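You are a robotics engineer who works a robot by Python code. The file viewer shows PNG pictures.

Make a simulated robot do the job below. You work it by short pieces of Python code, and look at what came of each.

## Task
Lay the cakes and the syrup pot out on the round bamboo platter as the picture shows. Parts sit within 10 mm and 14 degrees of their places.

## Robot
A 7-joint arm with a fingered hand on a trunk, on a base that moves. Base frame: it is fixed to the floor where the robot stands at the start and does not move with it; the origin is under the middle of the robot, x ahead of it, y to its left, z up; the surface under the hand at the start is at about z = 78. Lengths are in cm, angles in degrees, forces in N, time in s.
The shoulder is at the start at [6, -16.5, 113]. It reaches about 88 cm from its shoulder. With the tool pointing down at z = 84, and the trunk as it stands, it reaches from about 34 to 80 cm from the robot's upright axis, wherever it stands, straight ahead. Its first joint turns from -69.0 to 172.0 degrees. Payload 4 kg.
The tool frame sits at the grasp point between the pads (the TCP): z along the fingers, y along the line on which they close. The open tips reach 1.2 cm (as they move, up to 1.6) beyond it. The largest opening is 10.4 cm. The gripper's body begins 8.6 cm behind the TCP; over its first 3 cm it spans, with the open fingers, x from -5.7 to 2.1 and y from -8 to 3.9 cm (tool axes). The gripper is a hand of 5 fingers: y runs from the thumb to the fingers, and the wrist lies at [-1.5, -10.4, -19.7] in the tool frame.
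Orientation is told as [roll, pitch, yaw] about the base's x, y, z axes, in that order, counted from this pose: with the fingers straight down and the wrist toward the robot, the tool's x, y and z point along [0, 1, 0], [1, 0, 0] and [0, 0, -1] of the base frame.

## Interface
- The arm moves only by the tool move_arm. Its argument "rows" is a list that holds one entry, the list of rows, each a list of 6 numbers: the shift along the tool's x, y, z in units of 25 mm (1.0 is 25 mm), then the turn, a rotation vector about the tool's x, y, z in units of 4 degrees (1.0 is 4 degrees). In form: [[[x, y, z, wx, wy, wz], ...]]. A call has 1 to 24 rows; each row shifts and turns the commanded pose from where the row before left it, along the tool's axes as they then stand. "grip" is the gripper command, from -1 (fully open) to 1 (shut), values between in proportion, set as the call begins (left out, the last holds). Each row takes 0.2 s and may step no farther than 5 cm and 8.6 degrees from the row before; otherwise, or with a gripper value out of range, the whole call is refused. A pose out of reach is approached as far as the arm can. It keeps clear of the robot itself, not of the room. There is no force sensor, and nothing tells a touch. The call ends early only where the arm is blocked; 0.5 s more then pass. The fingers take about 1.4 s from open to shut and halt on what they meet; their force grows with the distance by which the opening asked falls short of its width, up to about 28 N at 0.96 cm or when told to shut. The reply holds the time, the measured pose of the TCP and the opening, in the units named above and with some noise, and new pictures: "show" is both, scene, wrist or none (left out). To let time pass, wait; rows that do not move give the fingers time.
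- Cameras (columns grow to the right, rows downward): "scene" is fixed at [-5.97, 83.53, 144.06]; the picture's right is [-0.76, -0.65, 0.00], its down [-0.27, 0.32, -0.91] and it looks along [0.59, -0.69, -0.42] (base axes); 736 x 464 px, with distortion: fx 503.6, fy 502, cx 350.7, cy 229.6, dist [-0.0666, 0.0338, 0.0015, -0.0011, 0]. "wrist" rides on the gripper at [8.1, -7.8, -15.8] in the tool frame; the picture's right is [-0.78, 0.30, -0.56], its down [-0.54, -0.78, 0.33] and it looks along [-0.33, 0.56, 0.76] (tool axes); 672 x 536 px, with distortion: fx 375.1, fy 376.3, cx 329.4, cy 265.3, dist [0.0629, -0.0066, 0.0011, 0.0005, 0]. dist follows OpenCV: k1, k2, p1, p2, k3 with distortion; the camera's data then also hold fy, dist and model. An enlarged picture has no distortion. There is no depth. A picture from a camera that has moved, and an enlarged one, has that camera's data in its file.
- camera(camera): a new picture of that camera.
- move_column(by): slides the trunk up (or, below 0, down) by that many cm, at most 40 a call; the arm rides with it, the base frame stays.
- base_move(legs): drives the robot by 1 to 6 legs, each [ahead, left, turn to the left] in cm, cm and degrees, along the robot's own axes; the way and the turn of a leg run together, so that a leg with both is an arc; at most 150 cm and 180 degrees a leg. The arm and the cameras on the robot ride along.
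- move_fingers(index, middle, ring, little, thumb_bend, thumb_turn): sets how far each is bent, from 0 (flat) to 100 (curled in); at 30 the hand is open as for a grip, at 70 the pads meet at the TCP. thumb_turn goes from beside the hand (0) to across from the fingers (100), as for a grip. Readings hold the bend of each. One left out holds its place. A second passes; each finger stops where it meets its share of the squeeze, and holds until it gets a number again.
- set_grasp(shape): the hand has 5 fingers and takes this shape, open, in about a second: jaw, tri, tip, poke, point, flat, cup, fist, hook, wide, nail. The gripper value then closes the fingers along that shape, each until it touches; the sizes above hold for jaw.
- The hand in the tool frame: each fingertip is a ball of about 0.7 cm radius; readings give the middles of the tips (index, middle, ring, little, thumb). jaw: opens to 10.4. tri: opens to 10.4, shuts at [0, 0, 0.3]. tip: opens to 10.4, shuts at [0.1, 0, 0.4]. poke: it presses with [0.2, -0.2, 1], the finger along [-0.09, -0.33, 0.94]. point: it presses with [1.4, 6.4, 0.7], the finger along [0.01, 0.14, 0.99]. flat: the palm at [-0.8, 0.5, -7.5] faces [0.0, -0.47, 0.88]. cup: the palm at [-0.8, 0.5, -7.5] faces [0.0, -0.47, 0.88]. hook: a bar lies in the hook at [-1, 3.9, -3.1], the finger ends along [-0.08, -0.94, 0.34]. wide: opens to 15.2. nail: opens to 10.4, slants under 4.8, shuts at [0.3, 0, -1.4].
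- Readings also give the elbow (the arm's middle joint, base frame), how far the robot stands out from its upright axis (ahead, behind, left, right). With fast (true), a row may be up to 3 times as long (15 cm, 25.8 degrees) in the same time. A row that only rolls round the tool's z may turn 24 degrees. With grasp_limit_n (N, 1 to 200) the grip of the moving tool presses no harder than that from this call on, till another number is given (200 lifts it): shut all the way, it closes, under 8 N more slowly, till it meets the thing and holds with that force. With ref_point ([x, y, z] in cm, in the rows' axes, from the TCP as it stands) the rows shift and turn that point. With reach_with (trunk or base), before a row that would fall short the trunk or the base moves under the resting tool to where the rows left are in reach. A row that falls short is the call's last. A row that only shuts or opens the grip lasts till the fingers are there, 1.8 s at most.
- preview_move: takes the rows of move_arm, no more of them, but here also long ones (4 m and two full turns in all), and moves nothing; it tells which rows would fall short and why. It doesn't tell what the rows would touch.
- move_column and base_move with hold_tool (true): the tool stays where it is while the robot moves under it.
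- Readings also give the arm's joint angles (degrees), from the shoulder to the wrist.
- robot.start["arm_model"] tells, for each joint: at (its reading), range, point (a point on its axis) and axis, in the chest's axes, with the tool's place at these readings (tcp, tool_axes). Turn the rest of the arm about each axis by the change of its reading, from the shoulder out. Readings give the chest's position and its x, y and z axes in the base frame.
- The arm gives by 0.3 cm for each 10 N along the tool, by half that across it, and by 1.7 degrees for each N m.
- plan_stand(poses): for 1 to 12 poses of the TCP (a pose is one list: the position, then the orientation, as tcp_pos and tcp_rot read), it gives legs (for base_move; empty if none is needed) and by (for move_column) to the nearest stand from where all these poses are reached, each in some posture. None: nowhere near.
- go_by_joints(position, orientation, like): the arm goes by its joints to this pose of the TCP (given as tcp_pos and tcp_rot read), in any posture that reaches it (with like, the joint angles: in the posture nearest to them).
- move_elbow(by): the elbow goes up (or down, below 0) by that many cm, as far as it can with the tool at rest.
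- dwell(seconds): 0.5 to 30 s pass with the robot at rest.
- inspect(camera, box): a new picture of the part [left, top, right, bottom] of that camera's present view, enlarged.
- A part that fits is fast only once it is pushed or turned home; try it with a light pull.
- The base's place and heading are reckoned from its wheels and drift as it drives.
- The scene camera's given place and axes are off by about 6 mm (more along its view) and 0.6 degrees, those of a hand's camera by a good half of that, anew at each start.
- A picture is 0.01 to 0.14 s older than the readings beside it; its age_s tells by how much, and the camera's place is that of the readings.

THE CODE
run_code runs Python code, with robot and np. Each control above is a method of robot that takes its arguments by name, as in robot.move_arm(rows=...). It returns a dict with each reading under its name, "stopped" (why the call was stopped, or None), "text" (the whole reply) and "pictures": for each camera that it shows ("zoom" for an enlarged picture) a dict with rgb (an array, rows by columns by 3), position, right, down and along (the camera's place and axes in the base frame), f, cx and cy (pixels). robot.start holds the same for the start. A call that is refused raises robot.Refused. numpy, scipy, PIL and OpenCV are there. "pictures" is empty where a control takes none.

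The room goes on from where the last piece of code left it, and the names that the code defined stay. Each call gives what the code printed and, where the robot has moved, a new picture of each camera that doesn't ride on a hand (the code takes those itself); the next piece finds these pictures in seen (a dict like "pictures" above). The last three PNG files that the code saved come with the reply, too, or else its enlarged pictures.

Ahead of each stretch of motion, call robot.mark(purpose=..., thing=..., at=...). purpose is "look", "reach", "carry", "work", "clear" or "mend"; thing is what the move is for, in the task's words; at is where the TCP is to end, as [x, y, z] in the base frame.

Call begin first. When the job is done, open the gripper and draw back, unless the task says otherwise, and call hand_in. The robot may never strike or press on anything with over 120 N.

Request:
begin()

```text
The code runs in /workdir/runs/start0.
clock: 0.0
tcp_pos: [52.09, -0.27, 109.27]
tcp_rot: [0.1, 0.1, 0.0]
opening: 10.37
shape: jaw
bend: [30.0, 30.0, 30.0, 30.0, 30.0, 97.0]
fingertips: [[0.61, 5.79, 0.32], [-1.07, 5.92, 0.39], [-2.8, 5.87, -0.04], [-4.31, 5.71, -1.85], [0.01, -5.85, 0.2]]
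joint angles: [93.5, 27.3, -65.0, 109.0, -116.3, 106.0, -108.7]
elbow: [36.93, -30.64, 115.59]
trunk travel left (down, up): [-62.5, 28.5]
robot x, y, heading: [-0.01, 0.0, 0.0]
stands out: [59.8, 24.0, 24.0, 37.9]
chest position: [0.27, -0.28, 113.04]
chest axes: [[1.0, 0.0, -0.0028], [0.0, 1.0, 0.0018], [0.0028, -0.0018, 1.0]]
at 0 s; pictures: scene
```

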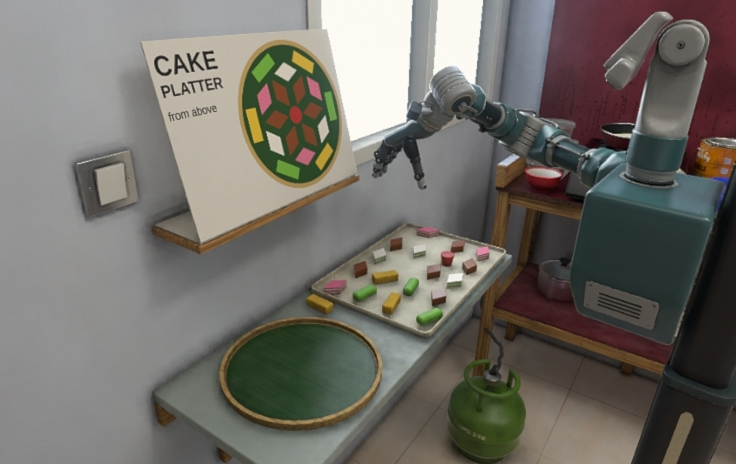

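```python
import numpy as np, cv2
from PIL import Image
print(robot.start.keys())
print(robot.start['arm_model'])
a=robot.inspect(camera='scene',box=[220,25,370,200])
b=robot.inspect(camera='scene',box=[295,210,520,350])
w=robot.camera(camera='wrist')
Image.fromarray(a['pictures']['zoom']['rgb']).save('card.png')
Image.fromarray(b['pictures']['zoom']['rgb']).save('tray.png')
Image.fromarray(w['pictures']['wrist']['rgb']).save('w0.png')
for r in (a,b,w):
    for k,p in r['pictures'].items(): print(k,{kk:(v if kk!='rgb' else v.shape) for kk,v in p.items()})
```

```text
dict_keys(['stopped', 'text', 'clock', 'tcp_pos', 'tcp_rot', 'opening', 'shape', 'bend', 'fingertips', 'joint angles', 'elbow', 'trunk travel left (down, up)', 'robot x, y, heading', 'stands out', 'chest position', 'chest axes', 'pictures', 'arm_model'])
{'at': [93.47, 27.25, -65.0, 108.98, -116.31, 106.02, -108.68], 'range': [[-66.0, 170.0], [-23.0, 147.0], [-147.0, 147.0], [2.0, 144.0], [-164.0, 164.0], [-115.0, 115.0], [-172.0, 172.0]], 'point': [[5.68, -9.3, 0.02], [5.68, -16.3, 0.04], [14.73, -20.97, 0.62], [36.62, -30.25, 2.87], [39.35, -21.26, 7.4], [41.04, -1.42, 16.19], [44.37, -1.44, 11.81]], 'axis': [[0.0, -1.0, 0.0018], [0.0633, -0.0018, -0.998], [0.8872, -0.4578, 0.0571], [-0.2505, -0.3741, 0.8929], [0.0778, 0.9115, 0.4038], [-0.754, 0.3188, -0.5744], [0.6055, -0.0019, -0.7959]], 'slides': [False, False, False, False, False, False, False], 'tcp': [51.58, 0.03, -3.49], 'tool_axes': [[-0.0001, 1.0, -0.0025], [1.0, 0.0001, 0.0046], [0.0046, -0.0025, -1.0]]}
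zoom {'position': array([ -5.97,  83.53, 144.06]), 'right': array([-0.7617, -0.6479,  0.    ]), 'down': array([-0.2705,  0.318 , -0.9087]), 'along': array([ 0.5888, -0.6921, -0.4175]), 'f': 1298.1, 'cx': 513.3, 'cy': 537.3, 'age_s': 0.12, 'rgb': (461, 736, 3)}
zoom {'position': array([ -5.97,  83.53, 144.06]), 'right': array([-0.7617, -0.6479,  0.    ]), 'down': array([-0.2705,  0.318 , -0.9087]), 'along': array([ 0.5888, -0.6921, -0.4175]), 'f': 1632.4, 'cx': 180.9, 'cy': 64.9, 'age_s': 0.12, 'rgb': (461, 736, 3)}
wrist {'position': array([ 44.45,   7.77, 125.11]), 'right': array([ 0.2961, -0.7762,  0.5566]), 'down': array([-0.777 , -0.5347, -0.3323]), 'along': array([ 0.5556, -0.3341, -0.7614]), 'f': 375.1, 'cx': 329.4, 'cy': 265.3, 'fy': 376.3, 'dist': array([ 0.0629, -0.0066,  0.0011,  0.0005,  0.    ]), 'model': 'radial', 'age_s': 0.021, 'rgb': (536, 672, 3)}
at 0 s; pictures: card.png, tray.png, w0.png
```

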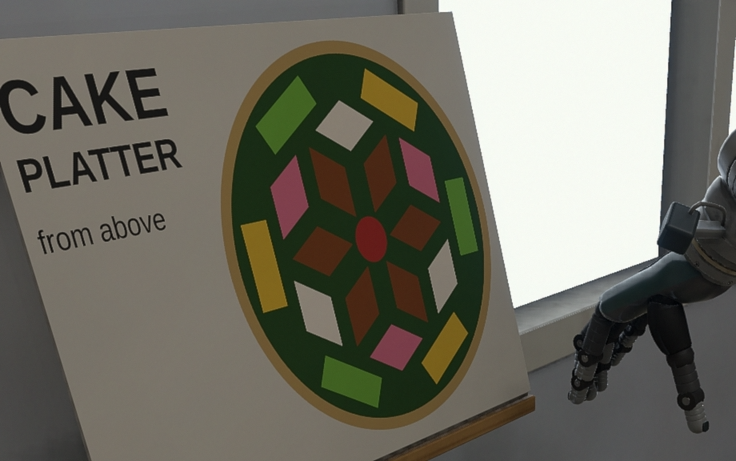

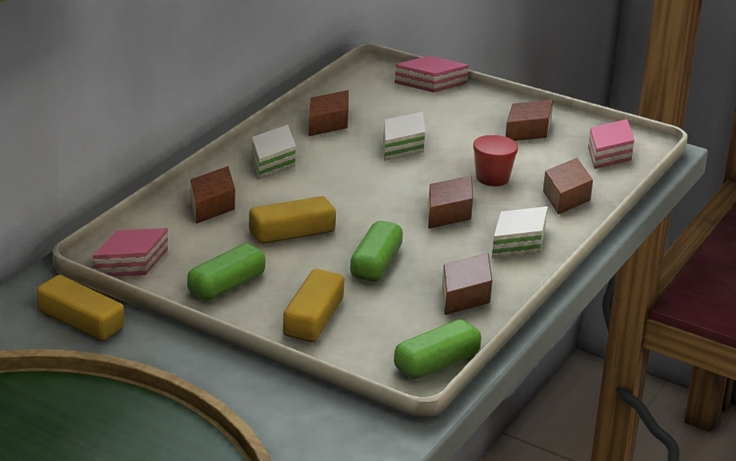

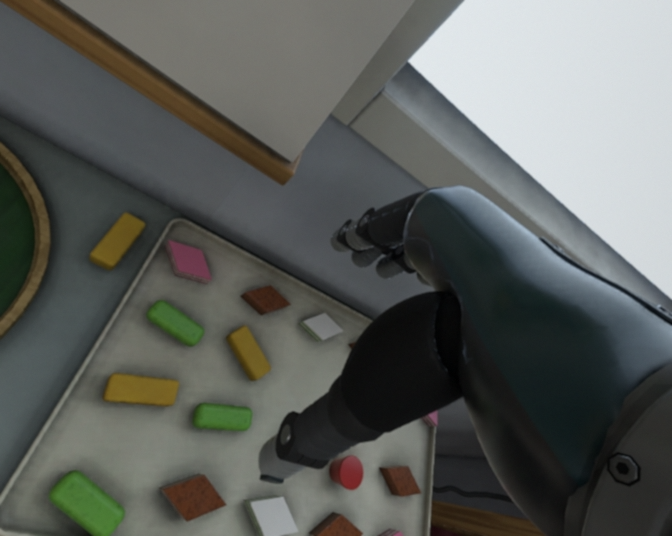

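```python
import pickle
Z={}
def zoom(name,box,cam='scene',save=True):
    r=robot.inspect(camera=cam,box=box); p=r['pictures']['zoom']; Z[name]=p
    if save: Image.fromarray(p['rgb']).save(name+'.png')
    return p
W0=w['pictures']['wrist']
Z['card0']=a['pictures']['zoom']; Z['tray0']=b['pictures']['zoom']
zoom('cardfull',[130,20,380,260])
zoom('platter',[205,305,400,440])
zoom('room',[130,180,560,464])
print({k:(v['f'],v['cx'],v['cy']) for k,v in Z.items()})
```

```text
{'card0': (1298.1, 513.3, 537.3), 'tray0': (1632.4, 180.9, 64.9), 'cardfull': (944.4, 551.1, 403.2), 'platter': (1681.4, 530.9, -252.9), 'room': (798.8, 376.6, 80.1)}
at 0 s; pictures: cardfull.png, platter.png, room.png
```

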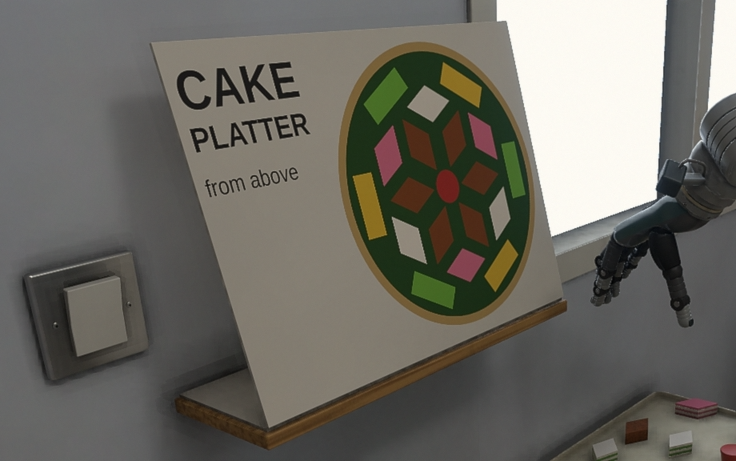

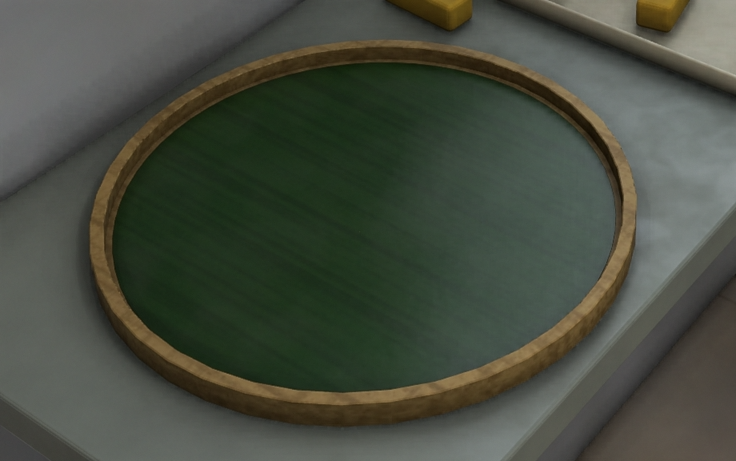

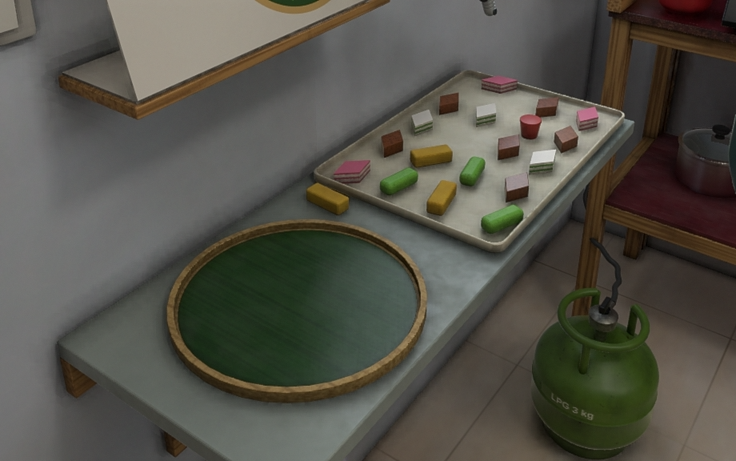

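```python
def camR(p): return np.array([p['right'],p['down'],p['along']],float)
def Kd(p):
    K=np.array([[p['f'],0,p['cx']],[0,p.get('fy',p['f']),p['cy']],[0,0,1.]])
    d=np.array(p['dist'],float) if 'dist' in p else np.zeros(5)
    return K,d
def proj(p,P):
    P=np.atleast_2d(np.array(P,float)); K,d=Kd(p)
    Pc=(P-p['position'])@camR(p).T
    uv,_=cv2.projectPoints(Pc.reshape(-1,1,3),np.zeros(3),np.zeros(3),K,d)
    return uv.reshape(-1,2)
def rays(p,uv):
    uv=np.atleast_2d(np.array(uv,float)); K,d=Kd(p)
    n=cv2.undistortPoints(uv.reshape(-1,1,2),K,d).reshape(-1,2)
    D=np.c_[n,np.ones(len(n))]@camR(p)
    return D/np.linalg.norm(D,axis=1,keepdims=True)
def onz(p,uv,z):
    D=rays(p,uv); t=(z-p['position'][2])/D[:,2]
    return p['position']+D*t[:,None]
def topview(p,z,xr,yr,s=20):
    # rows: x falling, columns: y falling
    xs=np.arange(xr[1],xr[0],-1/s); ys=np.arange(yr[1],yr[0],-1/s)
    X,Y=np.meshgrid(xs,ys,indexing='ij')
    P=np.c_[X.ravel(),Y.ravel(),np.full(X.size,z)]
    K,d=Kd(p); Pc=(P-p['position'])@camR(p).T
    x=Pc[:,0]/Pc[:,2]; y=Pc[:,1]/Pc[:,2]; r2=x*x+y*y
    k=1+d[0]*r2+d[1]*r2**2+d[4]*r2**3
    xd=x*k+2*d[2]*x*y+d[3]*(r2+2*x*x); yd=y*k+d[2]*(r2+2*y*y)+2*d[3]*x*y
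    u=K[0,0]*xd+K[0,2]; v=K[1,1]*yd+K[1,2]
    bad=(Pc[:,2]<1)|(r2>2.0); u[bad]=-10
    return cv2.remap(p['rgb'],u.reshape(X.shape).astype(np.float32),v.reshape(X.shape).astype(np.float32),cv2.INTER_CUBIC)
def tri(ps,uvs):
    A=np.zeros((3,3));B=np.zeros(3);L=[]
    for p,uv in zip(ps,uvs):
        d=rays(p,uv)[0]; M=np.eye(3)-np.outer(d,d); A+=M; B+=M@p['position']; L.append((M,p['position']))
    X=np.linalg.solve(A,B)
    return X,[np.linalg.norm(M@(X-o)) for M,o in L]
p=Z['cardfull']
cs=np.array([[151,43],[508,21.5],[563,298],[268,428]],float)
D=rays(p,cs)
# parallelogram depths
A=np.c_[D[1],-D[2],D[3]]; t=np.linalg.solve(A,D[0]); Pq=np.array([D[0],D[1]*t[0],D[2]*t[1],D[3]*t[2]])
e1=Pq[1]-Pq[0]; e2=Pq[3]-Pq[0]
print(e1/np.linalg.norm(e1),e2/np.linalg.norm(e2),np.linalg.norm(e1)/np.linalg.norm(e2),np.degrees(np.arccos(e1@e2/np.linalg.norm(e1)/np.linalg.norm(e2))))
print('table corners',onz(Z['room'],[[59,345],[633,122]],78))
print('platter',onz(Z['platter'],[[90,232],[636,215],[380,41],[350,405]],80))
print('shelf tri',tri([Z['cardfull'],W0],[[567,302],[294,168]]))
print('card corner tri',tri([Z['cardfull'],W0],[[563,298],[292,162]]))
print('pot',tri([Z['tray0'],W0],[[495,145],[349,472]]))
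print('pink',tri([Z['tray0'],W0],[[131,243],[188,259]]))
print('white',tri([Z['tray0'],W0],[[274,138],[323,326]]))
print('brown',tri([Z['tray0'],W0],[[467,270],[193,497]]))
print('yellow',tri([Z['tray0'],W0],[[80,298],[117,239]]))
Image.fromarray(topview(Z['room'],79,(25,85),(-50,60),10)).save('top.png')
```

```text
[ 0.08049827 -0.99674939 -0.00326727] [-0.23403974 -0.02804327 -0.9718225 ] 1.3946518881853538 89.29595922092864
table corners [[ 67.72667226  53.29196101  78.        ]
 [ 40.91169321 -41.92304357  78.        ]]
platter [[61.00889966 42.94831449 80.        ]
 [38.55209017 21.98009053 80.        ]
 [61.81820453 19.24410298 80.        ]
 [40.84163448 42.26566637 80.        ]]
shelf tri (array([ 58.73572787,   5.17567289, 110.25047227]), [np.float64(0.42143747162295375), np.float64(0.42143747162297357)])
card corner tri (array([ 58.85755214,   5.51734844, 110.64452525]), [np.float64(0.22887364665472962), np.float64(0.2288736466547461)])
pot (array([ 51.48730489, -23.46032121,  82.25089933]), [np.float64(0.160298494456085), np.float64(0.16029849445607916)])
pink (array([65.04210489,  6.09376738, 81.31644342]), [np.float64(0.21210212154089025), np.float64(0.21210212154087832)])
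white (array([ 66.72755695, -13.70740458,  81.71213523]), [np.float64(0.1301943297171186), np.float64(0.13019432971712175)])
brown (array([43.83082668, -6.67918691, 81.33390104]), [np.float64(0.14807321618982972), np.float64(0.1480732161898479)])
yellow (array([63.16006174, 13.41499336, 80.80907022]), [np.float64(0.08104959039962252), np.float64(0.0810495903996094)])
at 0 s; pictures: top.png
```

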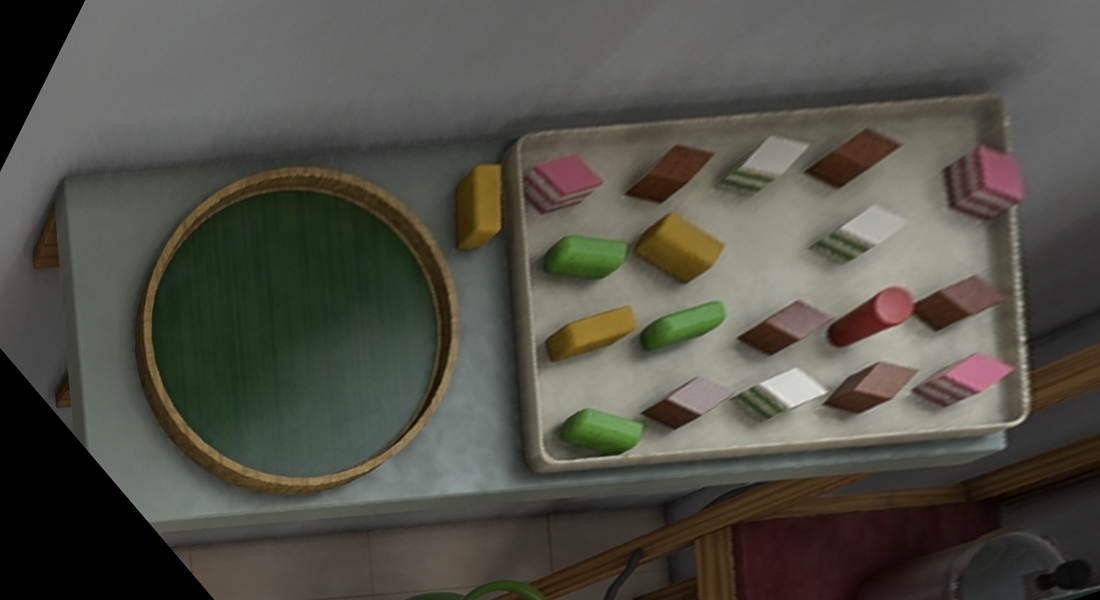

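```python
ex=np.array([0.0805,-0.9967,0]); ex/=np.linalg.norm(ex)
ed=e2-ex*(e2@ex); ed/=np.linalg.norm(ed)
nrm=np.cross(ex,ed); O=np.array([58.86,5.52,110.64])
zs=[]
def cardview(p,s=25,ur=(-30,0),vr=(-31,0)):
    us=np.arange(ur[0],ur[1],1/s); vs=np.arange(vr[0],vr[1],1/s)
    U,V=np.meshgrid(us,vs)
    P=O+U.reshape(-1,1)*ex+V.reshape(-1,1)*ed
    Pc=(P-p['position'])@camR(p).T
    u=p['f']*Pc[:,0]/Pc[:,2]+p['cx']; v=p['f']*Pc[:,1]/Pc[:,2]+p['cy']
    return cv2.remap(p['rgb'],u.reshape(U.shape).astype(np.float32),v.reshape(U.shape).astype(np.float32),cv2.INTER_CUBIC,borderValue=(0,0,0))
ca=zoom('cardA',[228,35,352,115],save=False); cb=zoom('cardB',[228,75,352,155],save=False); cc=zoom('cardC',[228,112,352,192],save=False)
ims=[cardview(q).astype(float) for q in (ca,cb,cc)]
ws=[cv2.erode((im.sum(2)>0).astype(np.uint8),np.ones((9,9)))[...,None].astype(float) for im in ims]
card=(sum(i*w_ for i,w_ in zip(ims,ws))/np.maximum(sum(ws),1e-6))
card=np.clip(card*1.5,0,255).astype(np.uint8)
Image.fromarray(card).save('cardrect.png')
```

```text
at 0 s; pictures: cardrect.png
```

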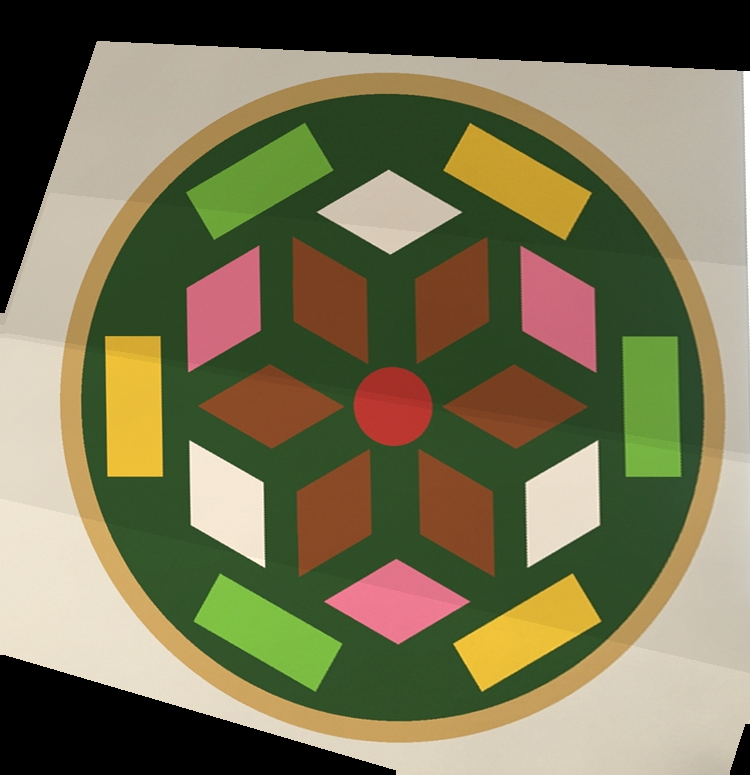

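```python
zoom('tA',[300,255,410,325]); zoom('tB',[345,218,455,288]); zoom('tC',[405,222,515,292])
zoom('tD',[365,265,475,335],save=False)
```

```text
at 0 s; pictures: tA.png, tB.png, tC.png
```

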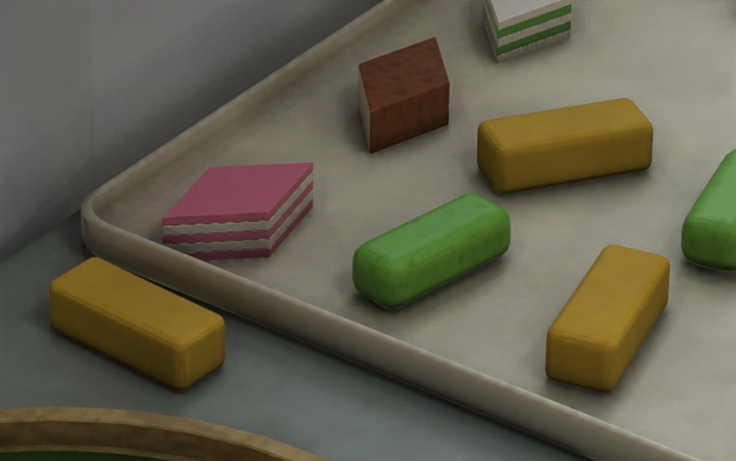

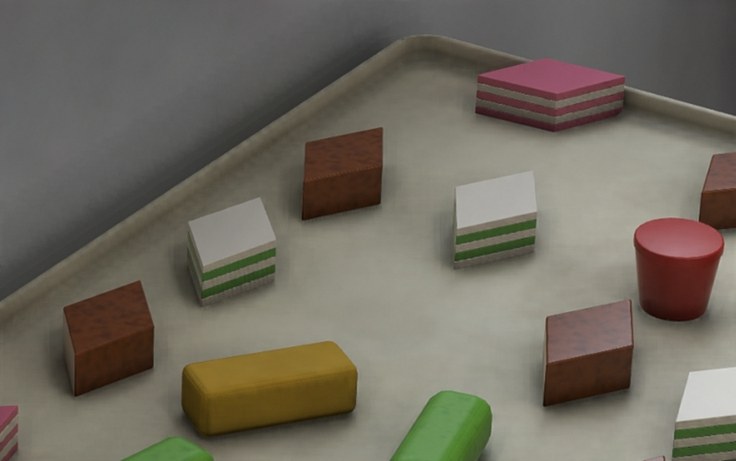

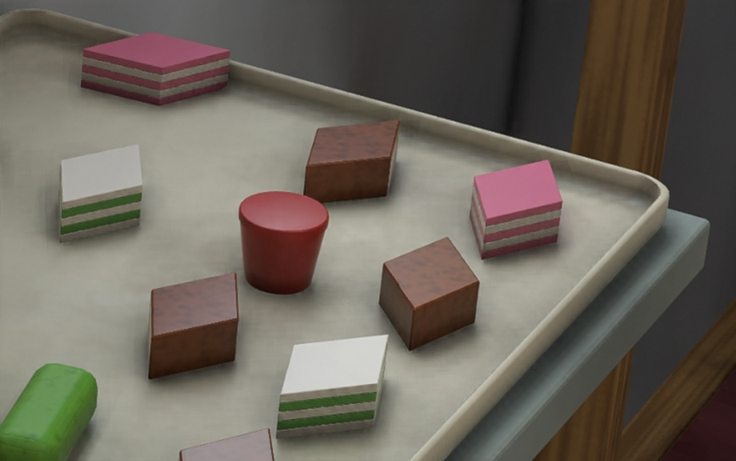

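```python
Image.fromarray(Z['tD']['rgb']).save('tD.png')
zoom('w0a',[60,190,360,430],cam='wrist'); zoom('w0b',[140,330,440,536],cam='wrist')
print(onz(robot.start['pictures']['scene'],[[487,440]],5))
```

```text
[[ 39.81991472 -43.6938841    5.        ]]
at 0 s; pictures: tD.png, w0a.png, w0b.png
```

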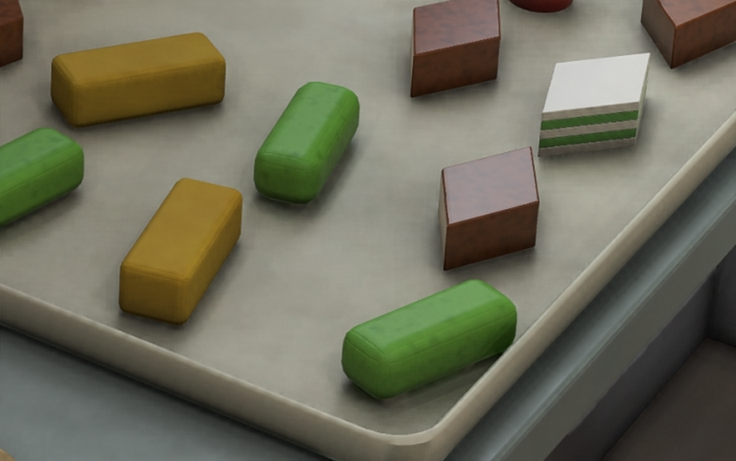

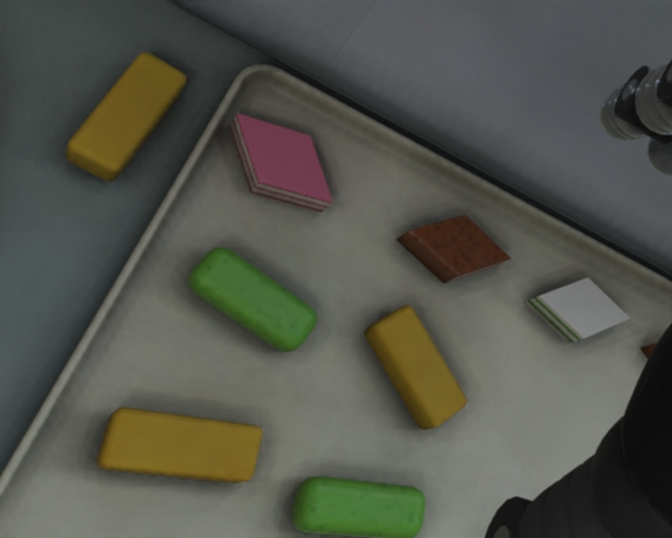

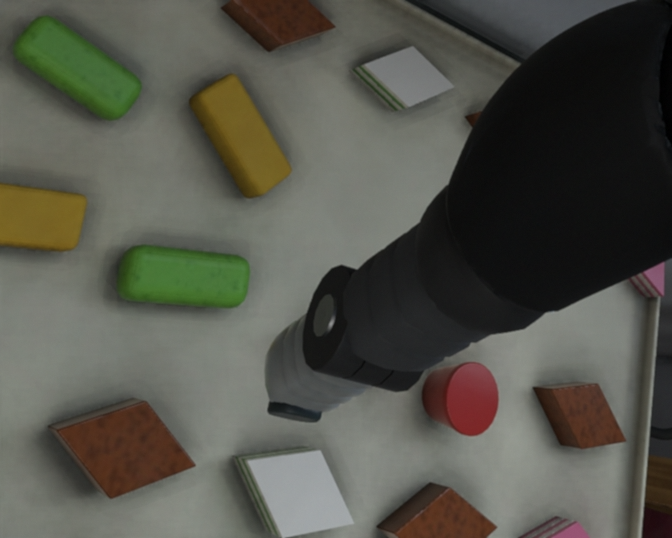

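```python
from scipy.optimize import least_squares
from scipy.spatial.transform import Rotation as Rot
# corner order: 0 near acute, 1 obtuse, 2 far acute, 3 obtuse (clockwise seen from above); +4 = bottom
obs={
'P1':[('tA',{0:(163,217),1:(208,166),2:(313,163),3:(269,220),7:(269,255),6:(313,200)}),('w0a',{0:(237,114),1:(311,135),2:(333,202),3:(258,182)})],
'B1':[('tA',{0:(370,110),1:(359,64),2:(436,38),3:(449,83),4:(371,152),7:(448,124)}),('w0a',{0:(410,230),1:(466,214),2:(511,258),3:(454,277),4:(397,239)})],
'W1':[('tB',{0:(201,266),1:(187,221),2:(261,198),3:(276,241),4:(202,305),7:(275,280)}),('w0a',{0:(537,296),1:(588,278),2:(630,318),3:(580,339)})],
'B2':[('tB',{0:(303,179),1:(306,143),2:(383,127),3:(381,163),4:(303,219),7:(381,202)})],
'W2':[('tB',{0:(454,226),1:(456,186),2:(533,171),3:(537,210),4:(454,267),7:(535,249)})],
'P2':[('tB',{0:(476,77),1:(548,59),2:(625,78),3:(555,94),7:(555,130)})],
'B3':[('tC',{0:(304,167),1:(317,128),2:(399,120),3:(390,158),7:(387,196)}),('w0b',{0:(549,387),1:(597,383),2:(626,442),3:(578,447),4:(534,387)})],
'P3':[('tC',{0:(485,219),1:(472,177),2:(549,160),3:(562,201),4:(483,259),7:(557,242)})],
'B4':[('tC',{0:(414,306),1:(383,264),2:(449,237),3:(479,279),4:(411,349),7:(475,321)}),('w0b',{1:(442,486),2:(497,527)})],
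'B5':[('tC',{0:(149,335),1:(151,290),2:(236,273),3:(238,318),4:(149,378),7:(235,359)})],
'W3':[('tC',{0:(280,393),1:(294,345),2:(388,335),3:(379,382),4:(277,436),7:(374,425)}),('w0b',{0:(245,459),1:(320,449),2:(353,524)})],
'B6':[('tD',{0:(446,226),1:(441,169),2:(531,146),3:(538,202),4:(445,269),7:(535,246)}),('w0b',{0:(54,429),1:(146,401),2:(196,464),3:(110,498)})],
}
def dia(x,y,a,z0,L,Wd,H):
    a=np.radians(a); u=np.array([np.cos(a),np.sin(a)]); v=np.array([-u[1],u[0]]); c=np.array([x,y])
    q=np.array([c-u*L/2,c+v*Wd/2,c+u*L/2,c-v*Wd/2])
    return np.r_[np.c_[q,np.full(4,z0+H)],np.c_[q,np.full(4,z0)]]
def adj(p,c):
    # c: shift (cam axes, cm) and turn (cam axes, deg)
    q=dict(p); R=camR(p); q['position']=p['position']+np.array(c[:3])@R
    R2=Rot.from_rotvec(np.radians(c[3:])).as_matrix().T@R
    q['right'],q['down'],q['along']=R2
    return q
names=list(obs)
x0=[]
for n in names:
    im,d=obs[n][0]; q=onz(Z[im],[d[0],d[2]],81.3); c=q.mean(0); x0+=[c[0],c[1],np.degrees(np.arctan2(*(q[1]-q[0])[[1,0]]))]
x0=np.array(x0+[78.5,6.6,3.8,2.6,2.6]+[0]*12,float)
def res(x):
    z0,L,Wd,H,HB=x[36:41]; cs_=x[41:47]; cw=x[47:53]; r=[]
    for i,n in enumerate(names):
        P=dia(*x[3*i:3*i+3],z0,L,Wd,HB if n[0]=='B' else H)
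        for im,d in obs[n]:
            p=adj(Z[im],cw if im[0]=='w' else cs_)
            r+=list(((proj(p,P[list(d)])-np.array(list(d.values())))/1.2).ravel())
    r+=list(cs_/np.array([.4,.4,.6,.4,.4,.4]))+list(cw/np.array([.2,.2,.3,.25,.25,.25]))
    return np.array(r)
s=least_squares(res,x0)
print(np.round(s.x[36:],2),np.sqrt(np.mean(s.fun**2)))
cov=np.linalg.inv(s.jac.T@s.jac); print(np.round(np.sqrt(np.diag(cov))[33:],2))
for i,n in enumerate(names): print(n,np.round(s.x[3*i:3*i+3],2))
```

```text
[ 7.932e+01  6.710e+00  3.920e+00  1.820e+00  1.800e+00 -1.500e-01
 -5.000e-02  1.000e-02 -4.000e-02 -7.000e-02 -1.200e-01 -0.000e+00
  4.000e-02 -1.000e-02  3.000e-02 -1.800e-01  3.000e-02] 1.0263532259830754
[0.29 0.3  0.37 0.41 0.05 0.03 0.02 0.02 0.3  0.26 0.58 0.09 0.17 0.1
 0.19 0.19 0.28 0.21 0.2  0.18]
P1 [  65.26    5.99 -103.47]
B1 [ 66.31  -4.9  -73.58]
W1 [ 67.04 -13.84 -73.86]
B2 [ 67.9  -22.95 -85.23]
W2 [ 60.43 -23.56 -86.  ]
P2 [  65.33  -35.6  -141.37]
B3 [ 53.72 -33.06 -97.7 ]
P3 [ 46.21 -33.59 -85.19]
B4 [ 45.46 -24.71 -72.78]
B5 [ 51.29 -16.29 -87.88]
W3 [ 44.7  -15.78 -97.27]
B6 [ 43.93  -6.76 -84.92]
at 0 s; pictures: none, as the robot has not moved
```

```python
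from scipy.ndimage import map_coordinates, gaussian_filter
def fproj(p,P):
    K,d=Kd(p); Pc=(np.atleast_2d(P)-p['position'])@camR(p).T
    x=Pc[:,0]/Pc[:,2]; y=Pc[:,1]/Pc[:,2]; r2=x*x+y*y
    k=1+d[0]*r2+d[1]*r2**2+d[4]*r2**3
    xd=x*k+2*d[2]*x*y+d[3]*(r2+2*x*x); yd=y*k+d[2]*(r2+2*y*y)+2*d[3]*x*y
    return np.c_[K[0,0]*xd+K[0,2],K[1,1]*yd+K[1,2]]
_i=np.arange(160)+.5; _ph=np.arccos(1-2*_i/160); _th=np.pi*(1+5**.5)*_i
SPH=np.r_[np.c_[np.cos(_th)*np.sin(_ph),np.sin(_th)*np.sin(_ph),np.cos(_ph)],np.eye(3),-np.eye(3)]
DIM={'D':[6.71,3.9,1.82],'Y':[6.7,2.6,2.0,0.3],'G':[6.7,2.6,2.1,0.8],'R':[1.9,1.4,3.0]}
def kind(n): return 'D' if n[0] in 'BWP' else n[0]
def local(k,dim=None):
    d=DIM[k] if dim is None else dim
    if k=='D': return dia(0,0,0,0,*d)
    if k in 'YG':
        L,Wd,H,r=d
        return np.sign(SPH+1e-9)*np.array([L/2-r,Wd/2-r,H/2-r])+SPH*r+[0,0,H/2]
    t=np.linspace(0,2*np.pi,40,endpoint=False); c=np.c_[np.cos(t),np.sin(t)]
    return np.r_[np.c_[c*d[0],np.full(40,d[2])],np.c_[c*d[0],np.full(40,d[2]-.3)],np.c_[c*d[1],np.zeros(40)]]
def world(k,pose,dim=None):
    x,y,a,z=pose; a=np.radians(a); R=np.array([[np.cos(a),-np.sin(a),0],[np.sin(a),np.cos(a),0],[0,0,1]])
    return local(k,dim)@R.T+[x,y,z]
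def hull(uv):
    return uv[cv2.convexHull(uv.astype(np.float32),returnPoints=False).ravel()]
def lab(p):
    if '_lab' not in p:
        L=cv2.cvtColor(p['rgb'].astype(np.float32)/255,cv2.COLOR_RGB2Lab)
        p['_lab']=gaussian_filter(L*np.array([.7,1.3,1.3],np.float32),(0.8,0.8,0))
    return p['_lab']
def samples(poly,step=5,closed=True):
    Q=np.r_[poly,poly[:1]] if closed else poly; seg=np.diff(Q,axis=0); l=np.linalg.norm(seg,axis=1); cum=np.r_[0,np.cumsum(l)]
    s=np.arange(step/2,cum[-1],step); i=np.clip(np.searchsorted(cum,s)-1,0,len(l)-1)
    t=seg[i]/np.maximum(l[i,None],1e-9); pts=Q[i]+t*(s-cum[i])[:,None]; n=np.c_[t[:,1],-t[:,0]]
    c=poly.mean(0); n*=np.sign(((pts-c)*n).sum(1))[:,None]
    return pts,n
def findedge(p,pts,n,r,thr=1.0,mask=None):
    L=lab(p); h,w_=L.shape[:2]; t=np.arange(-r-1,r+1.01,.5)
    S=pts[:,None]+n[:,None]*t[None,:,None]
    ok=(S[...,0].min(1)>1)&(S[...,0].max(1)<w_-2)&(S[...,1].min(1)>1)&(S[...,1].max(1)<h-2)
    V=np.stack([map_coordinates(L[...,c],[S[...,1],S[...,0]],order=1,mode='nearest') for c in range(3)],-1)
    G=np.linalg.norm(V[:,2:]-V[:,:-2],axis=2); tt=t[1:-1]
    Gw=G*np.exp(-.5*(tt/r)**2); j=np.clip(Gw.argmax(1),1,len(tt)-2); ii=np.arange(len(pts))
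    g0,g1,g2=G[ii,j-1],G[ii,j],G[ii,j+1]; off=np.clip(.5*(g0-g2)/np.minimum(g0-2*g1+g2,-1e-6),-1,1)
    ok&=(g1>thr)&(g1>=g0)&(g1>=g2)
    E=pts+n*(tt[j]+.5*off)[:,None]
    if mask is not None:
        ok&=~mask[np.clip(E[:,1].astype(int),0,h-1),np.clip(E[:,0].astype(int),0,w_-1)]
    return E[ok],n[ok]
def sdist(poly,E):
    seg=np.roll(poly,-1,0)-poly; l=np.linalg.norm(seg,axis=1); k=l>1e-6
    n=np.c_[seg[k,1],-seg[k,0]]/l[k,None]; q=poly[k]; n*=np.sign(((q-poly.mean(0))*n).sum(1))[:,None]
    return (E@n.T-(q*n).sum(1)).max(1)
def polys(k,uv):
    return [hull(uv)]+([uv[:4]] if k=='D' else [])
def draw(p,items,pp=None,sc=1,pts=None):
    im=cv2.resize(p['rgb'],None,fx=sc,fy=sc,interpolation=cv2.INTER_CUBIC) if sc!=1 else p['rgb'].copy()
    for n,pose in items.items():
        P=world(kind(n),pose)
        if ((P-p['position'])@p['along']).min()<2: continue
        uv=fproj(pp or p,P)
        if np.abs(uv).max()>3000: continue
        for q in polys(kind(n),uv): cv2.polylines(im,[np.round(((q+.5)*sc-.5)*16).astype(np.int32)],True,(0,255,255),1,cv2.LINE_AA,4)
    return im
z0=s.x[36]
OB={n:np.r_[s.x[3*i:3*i+3],z0] for i,n in enumerate(names)}
CS=s.x[41:47].copy(); CW=s.x[47:53].copy()
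def initbar(im,a,b,z):
    q=onz(adj(Z[im],CW),[a,b],z+1.6); c=q.mean(0); return np.array([c[0],c[1],np.degrees(np.arctan2(*(q[1]-q[0])[[1,0]])),z])
OB['Y1']=initbar('w0a',(90,165),(165,65),z0-.3); OB['Y2']=initbar('w0a',(388,318),(446,416),z0); OB['Y3']=initbar('w0a',(108,440),(258,453),z0)
OB['G1']=initbar('w0a',(203,262),(305,335),z0); OB['G2']=initbar('w0b',(120,272),(250,282),z0)
q=onz(adj(W0,CW),[(58,480),(117,528)],z0+1.6); OB['G3']=np.r_[q.mean(0)[:2],np.degrees(np.arctan2(*(q[1]-q[0])[[1,0]])),z0]
OB['R']=np.array([51.5,-23.5,0,z0])
Z['w0']=W0
def cam(im,cs=None,cw=None):
    return adj(Z[im],(CW if cw is None else cw) if im[0]=='w' else (CS if cs is None else cs))
Image.fromarray(np.vstack([draw(Z[i],OB,cam(i)) for i in ('tA','tD')])).save('o1.png')
Image.fromarray(np.vstack([draw(Z[i],OB,cam(i)) for i in ('tB','tC')])).save('o2.png')
Image.fromarray(np.vstack([draw(Z[i],OB,cam(i)) for i in ('w0a','w0b')])).save('o3.png')
```

```text
at 0 s; pictures: o1.png, o2.png, o3.png
```

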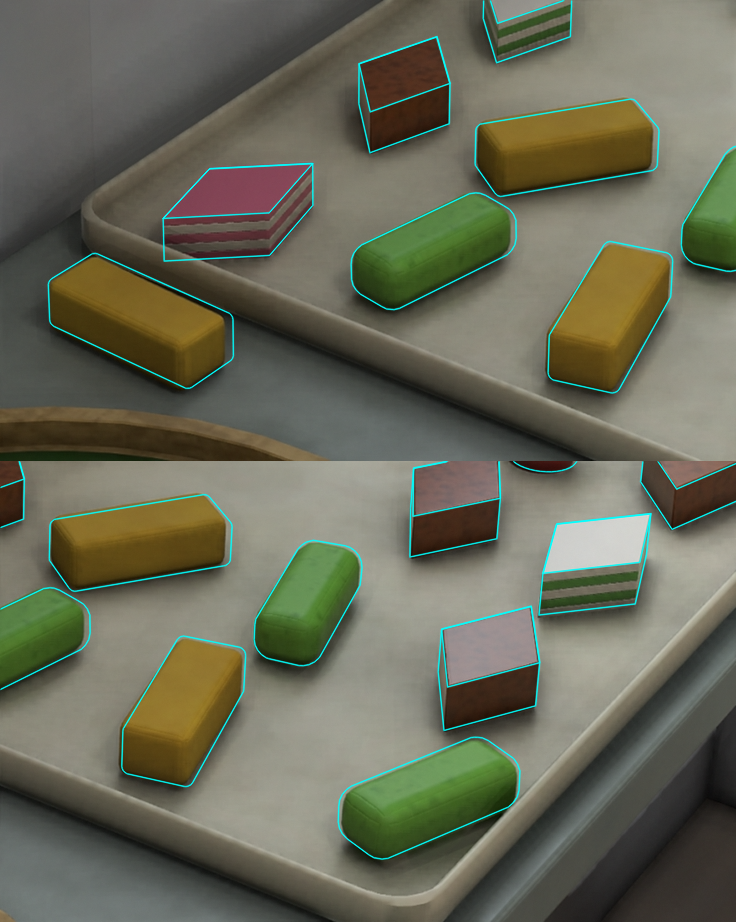

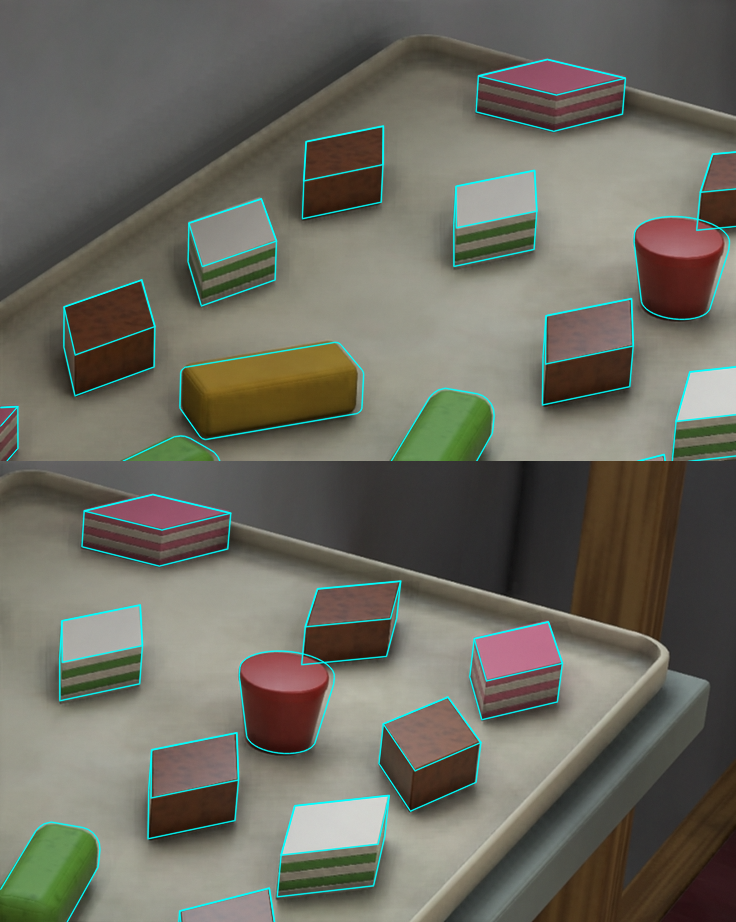

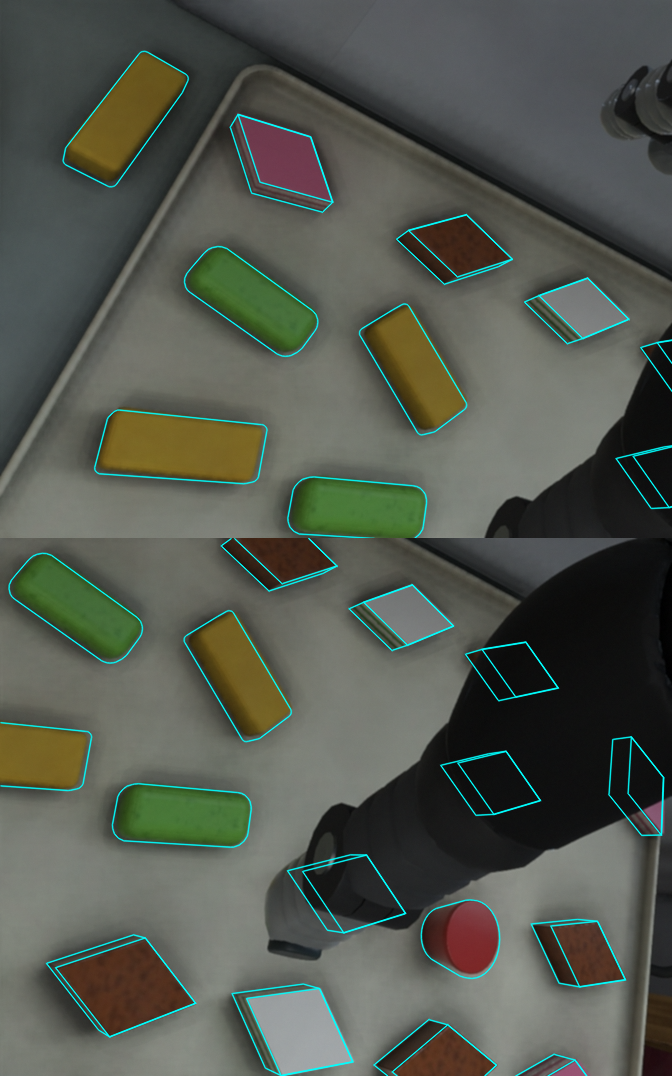

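```python
vis={'tA':['P1','B1','Y1','Y2','Y3','G1'],'tB':['B1','W1','B2','W2','P2','B5','Y2','R'],'tC':['P2','W2','B3','P3','B4','B5','W3','R'],'tD':['Y2','Y3','G2','G3','B6','W3'],
'w0a':['Y1','P1','B1','W1','G1','Y2','Y3','G2'],'w0b':['G1','Y2','G2','W1','B6','W3','B3','R','B4'],'w0':['G3']}
NM=list(OB)
def unpack(x):
    n=len(NM); ob={k:np.r_[x[3*i:3*i+3],x[3*n+1] if k=='Y1' else x[3*n]] for i,k in enumerate(NM)}
    j=3*n+2; dim={'D':x[j:j+3],'Y':x[j+3:j+7],'G':x[j+7:j+11],'R':x[j+11:j+14]}
    return ob,dim,x[j+14:j+20],x[j+20:j+26]
x=np.r_[np.concatenate([OB[k][:3] for k in NM]),z0,z0-.3,DIM['D'],DIM['Y'],DIM['G'],DIM['R'],CS,CW]
for r in (7,4,2.5):
    ob,dim,cs_,cw=unpack(x); Es=[]
    for im,ns in vis.items():
        p=cam(im,cs_,cw)
        for n in ns:
            k=kind(n); uv=fproj(p,world(k,ob[n],dim[k]))
            for j,q in enumerate(polys(k,uv)):
                E,_=findedge(Z[im],*samples(q,6),r*(.5 if im=='w0' else 1)); Es.append((im,n,j,E))
    def rs(x):
        ob,dim,cs_,cw=unpack(x); out=[]; C={im:cam(im,cs_,cw) for im in vis}; Wd={n:world(kind(n),ob[n],dim[kind(n)]) for n in NM}
        for im,n,j,E in Es:
            uv=fproj(C[im],Wd[n]); out.append(sdist(hull(uv) if j==0 else uv[:4],E))
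        out=np.concatenate(out); out=np.sign(out)*np.sqrt(np.log1p((out/.7)**2))*.5
        return np.r_[out,cs_/np.array([.4,.4,.6,.4,.4,.4]),cw/np.array([.2,.2,.3,.25,.25,.25]),ob['R'][2]]
    s2=least_squares(rs,x,max_nfev=12,diff_step=None); x=s2.x
ob,dim,cs_,cw=unpack(x)
print({k:np.round(v,2) for k,v in dim.items()},np.round(cs_,2),np.round(cw,2))
for n in NM: print(n,np.round(ob[n],2))
OB=ob; DIM={k:np.array(v) for k,v in dim.items()}; CS=cs_.copy(); CW=cw.copy()
zoom('pA',[212,310,312,375]); zoom('pB',[295,310,395,375],save=False); zoom('pC',[212,368,312,433],save=False); zoom('pD',[295,368,395,433]); zoom('w0c',[0,120,140,350],cam='wrist')
```

```text
{'D': array([6.74, 3.89, 1.9 ]), 'Y': array([6.48, 2.54, 2.12, 0.41]), 'G': array([6.44, 2.51, 2.11, 0.77]), 'R': array([1.78, 1.34, 3.11])} [-0.23 -0.15 -0.01 -0.07  0.   -0.32] [-0.01  0.07  0.01 -0.04 -0.07 -0.12]
P1 [  65.19    5.87 -103.59   79.3 ]
B1 [ 66.22  -4.96 -73.04  79.3 ]
W1 [ 67.07 -14.05 -73.27  79.3 ]
B2 [ 67.81 -23.02 -85.    79.3 ]
W2 [ 60.39 -23.72 -84.69  79.3 ]
P2 [  65.42  -35.92 -140.12   79.3 ]
B3 [ 53.72 -33.34 -97.14  79.3 ]
P3 [ 46.28 -34.03 -84.84  79.3 ]
B4 [ 45.46 -24.99 -72.69  79.3 ]
B5 [ 51.25 -16.5  -87.8   79.3 ]
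W3 [ 44.69 -16.   -97.01  79.3 ]
B6 [ 43.89  -6.94 -85.07  79.3 ]
Y1 [63.32 13.34  1.25 78.83]
Y2 [  58.91   -5.84 -121.17   79.3 ]
Y3 [ 50.54   2.71 -73.05  79.3 ]
G1 [ 57.99   3.38 -96.92  79.3 ]
G2 [ 51.34  -6.3  -72.96  79.3 ]
G3 [  40.96    1.6  -106.16   79.3 ]
R [ 5.155e+01 -2.362e+01  3.000e-02  7.930e+01]
at 0 s; pictures: pA.png, pD.png, w0c.png
```

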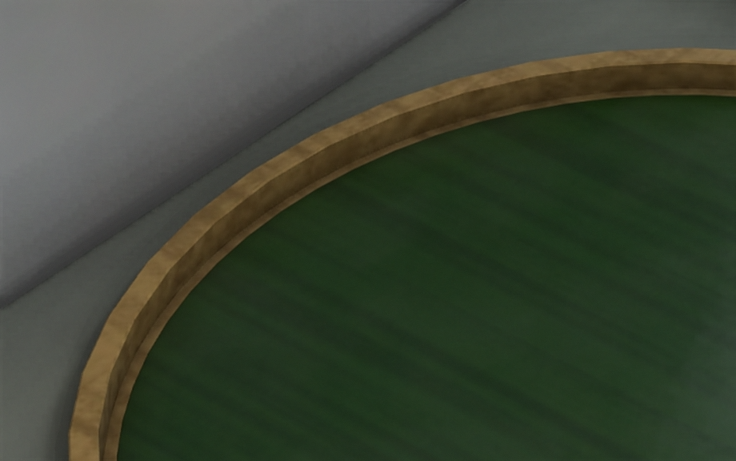

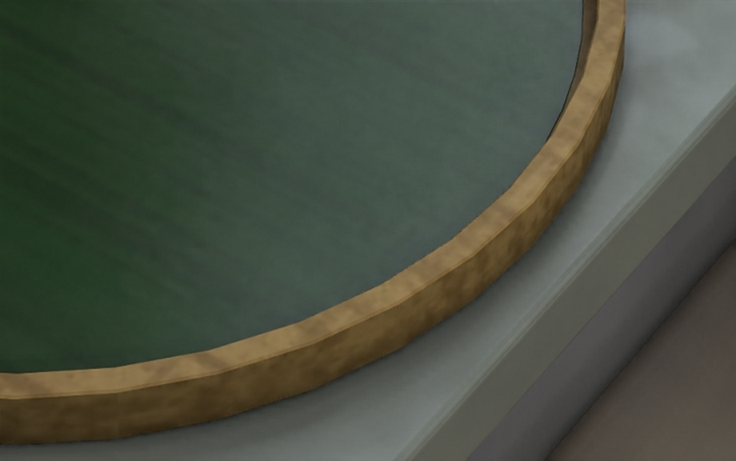

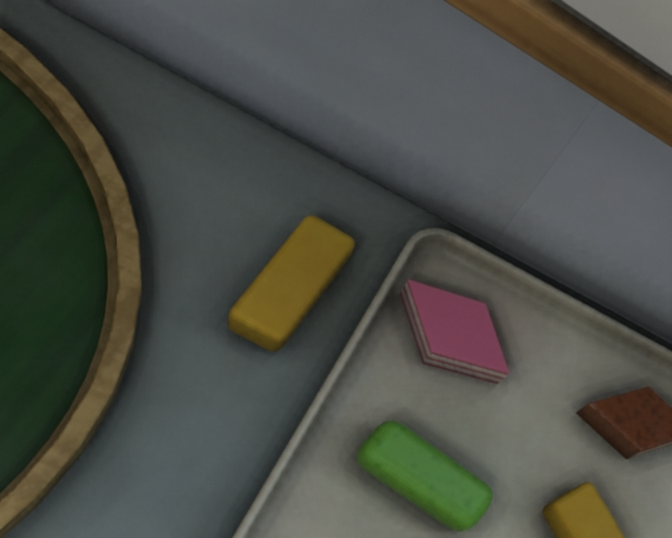

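```python
pl={'ot':[('pA',[(70,420),(122,292),(207,207),(300,141),(460,78),(600,52),(720,48)]),('pD',[(100,397),(250,370),(395,309),(530,210),(603,104),(622,20)]),('w0c',[(20,43),(71,93),(110,150),(136,222),(140,290),(122,375),(70,465),(15,522)])],
'it':[('pA',[(100,440),(130,335),(215,222),(330,148),(470,95),(610,68),(730,63)]),('pD',[(20,373),(170,358),(300,322),(420,260),(510,187),(575,95),(596,20)]),('w0c',[(10,60),(60,113),(100,178),(116,240),(114,310),(96,380),(50,455),(5,503)])],
'lf':[('pA',[(118,450),(150,350),(230,252),(350,170),(480,122),(620,98),(720,96)]),('pD',[(583,20),(575,80)]),('w0c',[(5,76),(55,130),(90,195),(105,260),(95,345),(65,415),(5,484)])],
'ob':[('pD',[(60,444),(180,430),(310,391),(420,338),(520,256),(600,135)])]}
def rp(x):
    cx,cy,zt,zl,zb,Ro,Ri,Rl=x; r=[]
    for k,(z,R) in {'ot':(zt,Ro),'it':(zt,Ri),'lf':(zl,Rl),'ob':(zb,Ro)}.items():
        for im,uv in pl[k]:
            q=onz(cam(im),uv,z); r+=list(np.hypot(q[:,0]-cx,q[:,1]-cy)-R)
    return np.array(r)
sp=least_squares(rp,[51,31,80.5,79.3,78.8,15.6,14.8,14.4]); print(np.round(sp.x,2),np.std(sp.fun))
print('wall base',onz(cam('pA'),[(2,308),(465,2)],78.8),onz(cam('w0c'),[(50,3),(440,222)],78.8))
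print('front edge',onz(cam('pD'),[(400,460),(735,90)],78.8))
print('tray corner',tri([cam('tA'),cam('w0c')],[(88,202),(428,232)]))
print('shelf',onz(cam('cardfull'),[(177,397),(268,434),(567,301)],110.3), onz(cam('cardfull'),[(177,411),(268,449),(567,311)],108.9))
print('tray',onz(cam('tray0'),[(55,252),(368,45),(686,134),(428,402)],80.6))
Image.fromarray(topview(cam('w0'),80.5,(35,80),(-40,30),14)).save('top.png')
```

```text
[51.2  31.   80.22 79.36 78.82 15.58 14.75 14.32] 0.06226706415653624
wall base [[68.63948851 40.01293365 78.8       ]
 [70.32988645 20.72005354 78.8       ]] [[69.71473947 29.08905772 78.8       ]
 [71.11276562  9.62918559 78.8       ]]
front edge [[33.77260882 37.12737726 78.8       ]
 [35.16605458 21.56390778 78.8       ]]
tray corner (array([69.12199912,  9.75652653, 80.81039313]), [np.float64(0.058528313317615245), np.float64(0.05852831331763136)])
shelf [[ 67.13167743  47.94693698 110.3       ]
 [ 55.10797948  46.94293594 110.3       ]
 [ 58.35656186   5.6139215  110.3       ]] [[ 67.41754415  48.02731438 108.9       ]
 [ 55.31861294  46.99602681 108.9       ]
 [ 58.74489881   5.1185738  108.9       ]]
tray [[ 69.09038369  10.00119747  80.6       ]
 [ 73.13445425 -36.74179448  80.6       ]
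 [ 41.9477932  -39.19400029  80.6       ]
 [ 38.00362964   7.45501247  80.6       ]]
at 0 s; pictures: top.png
```

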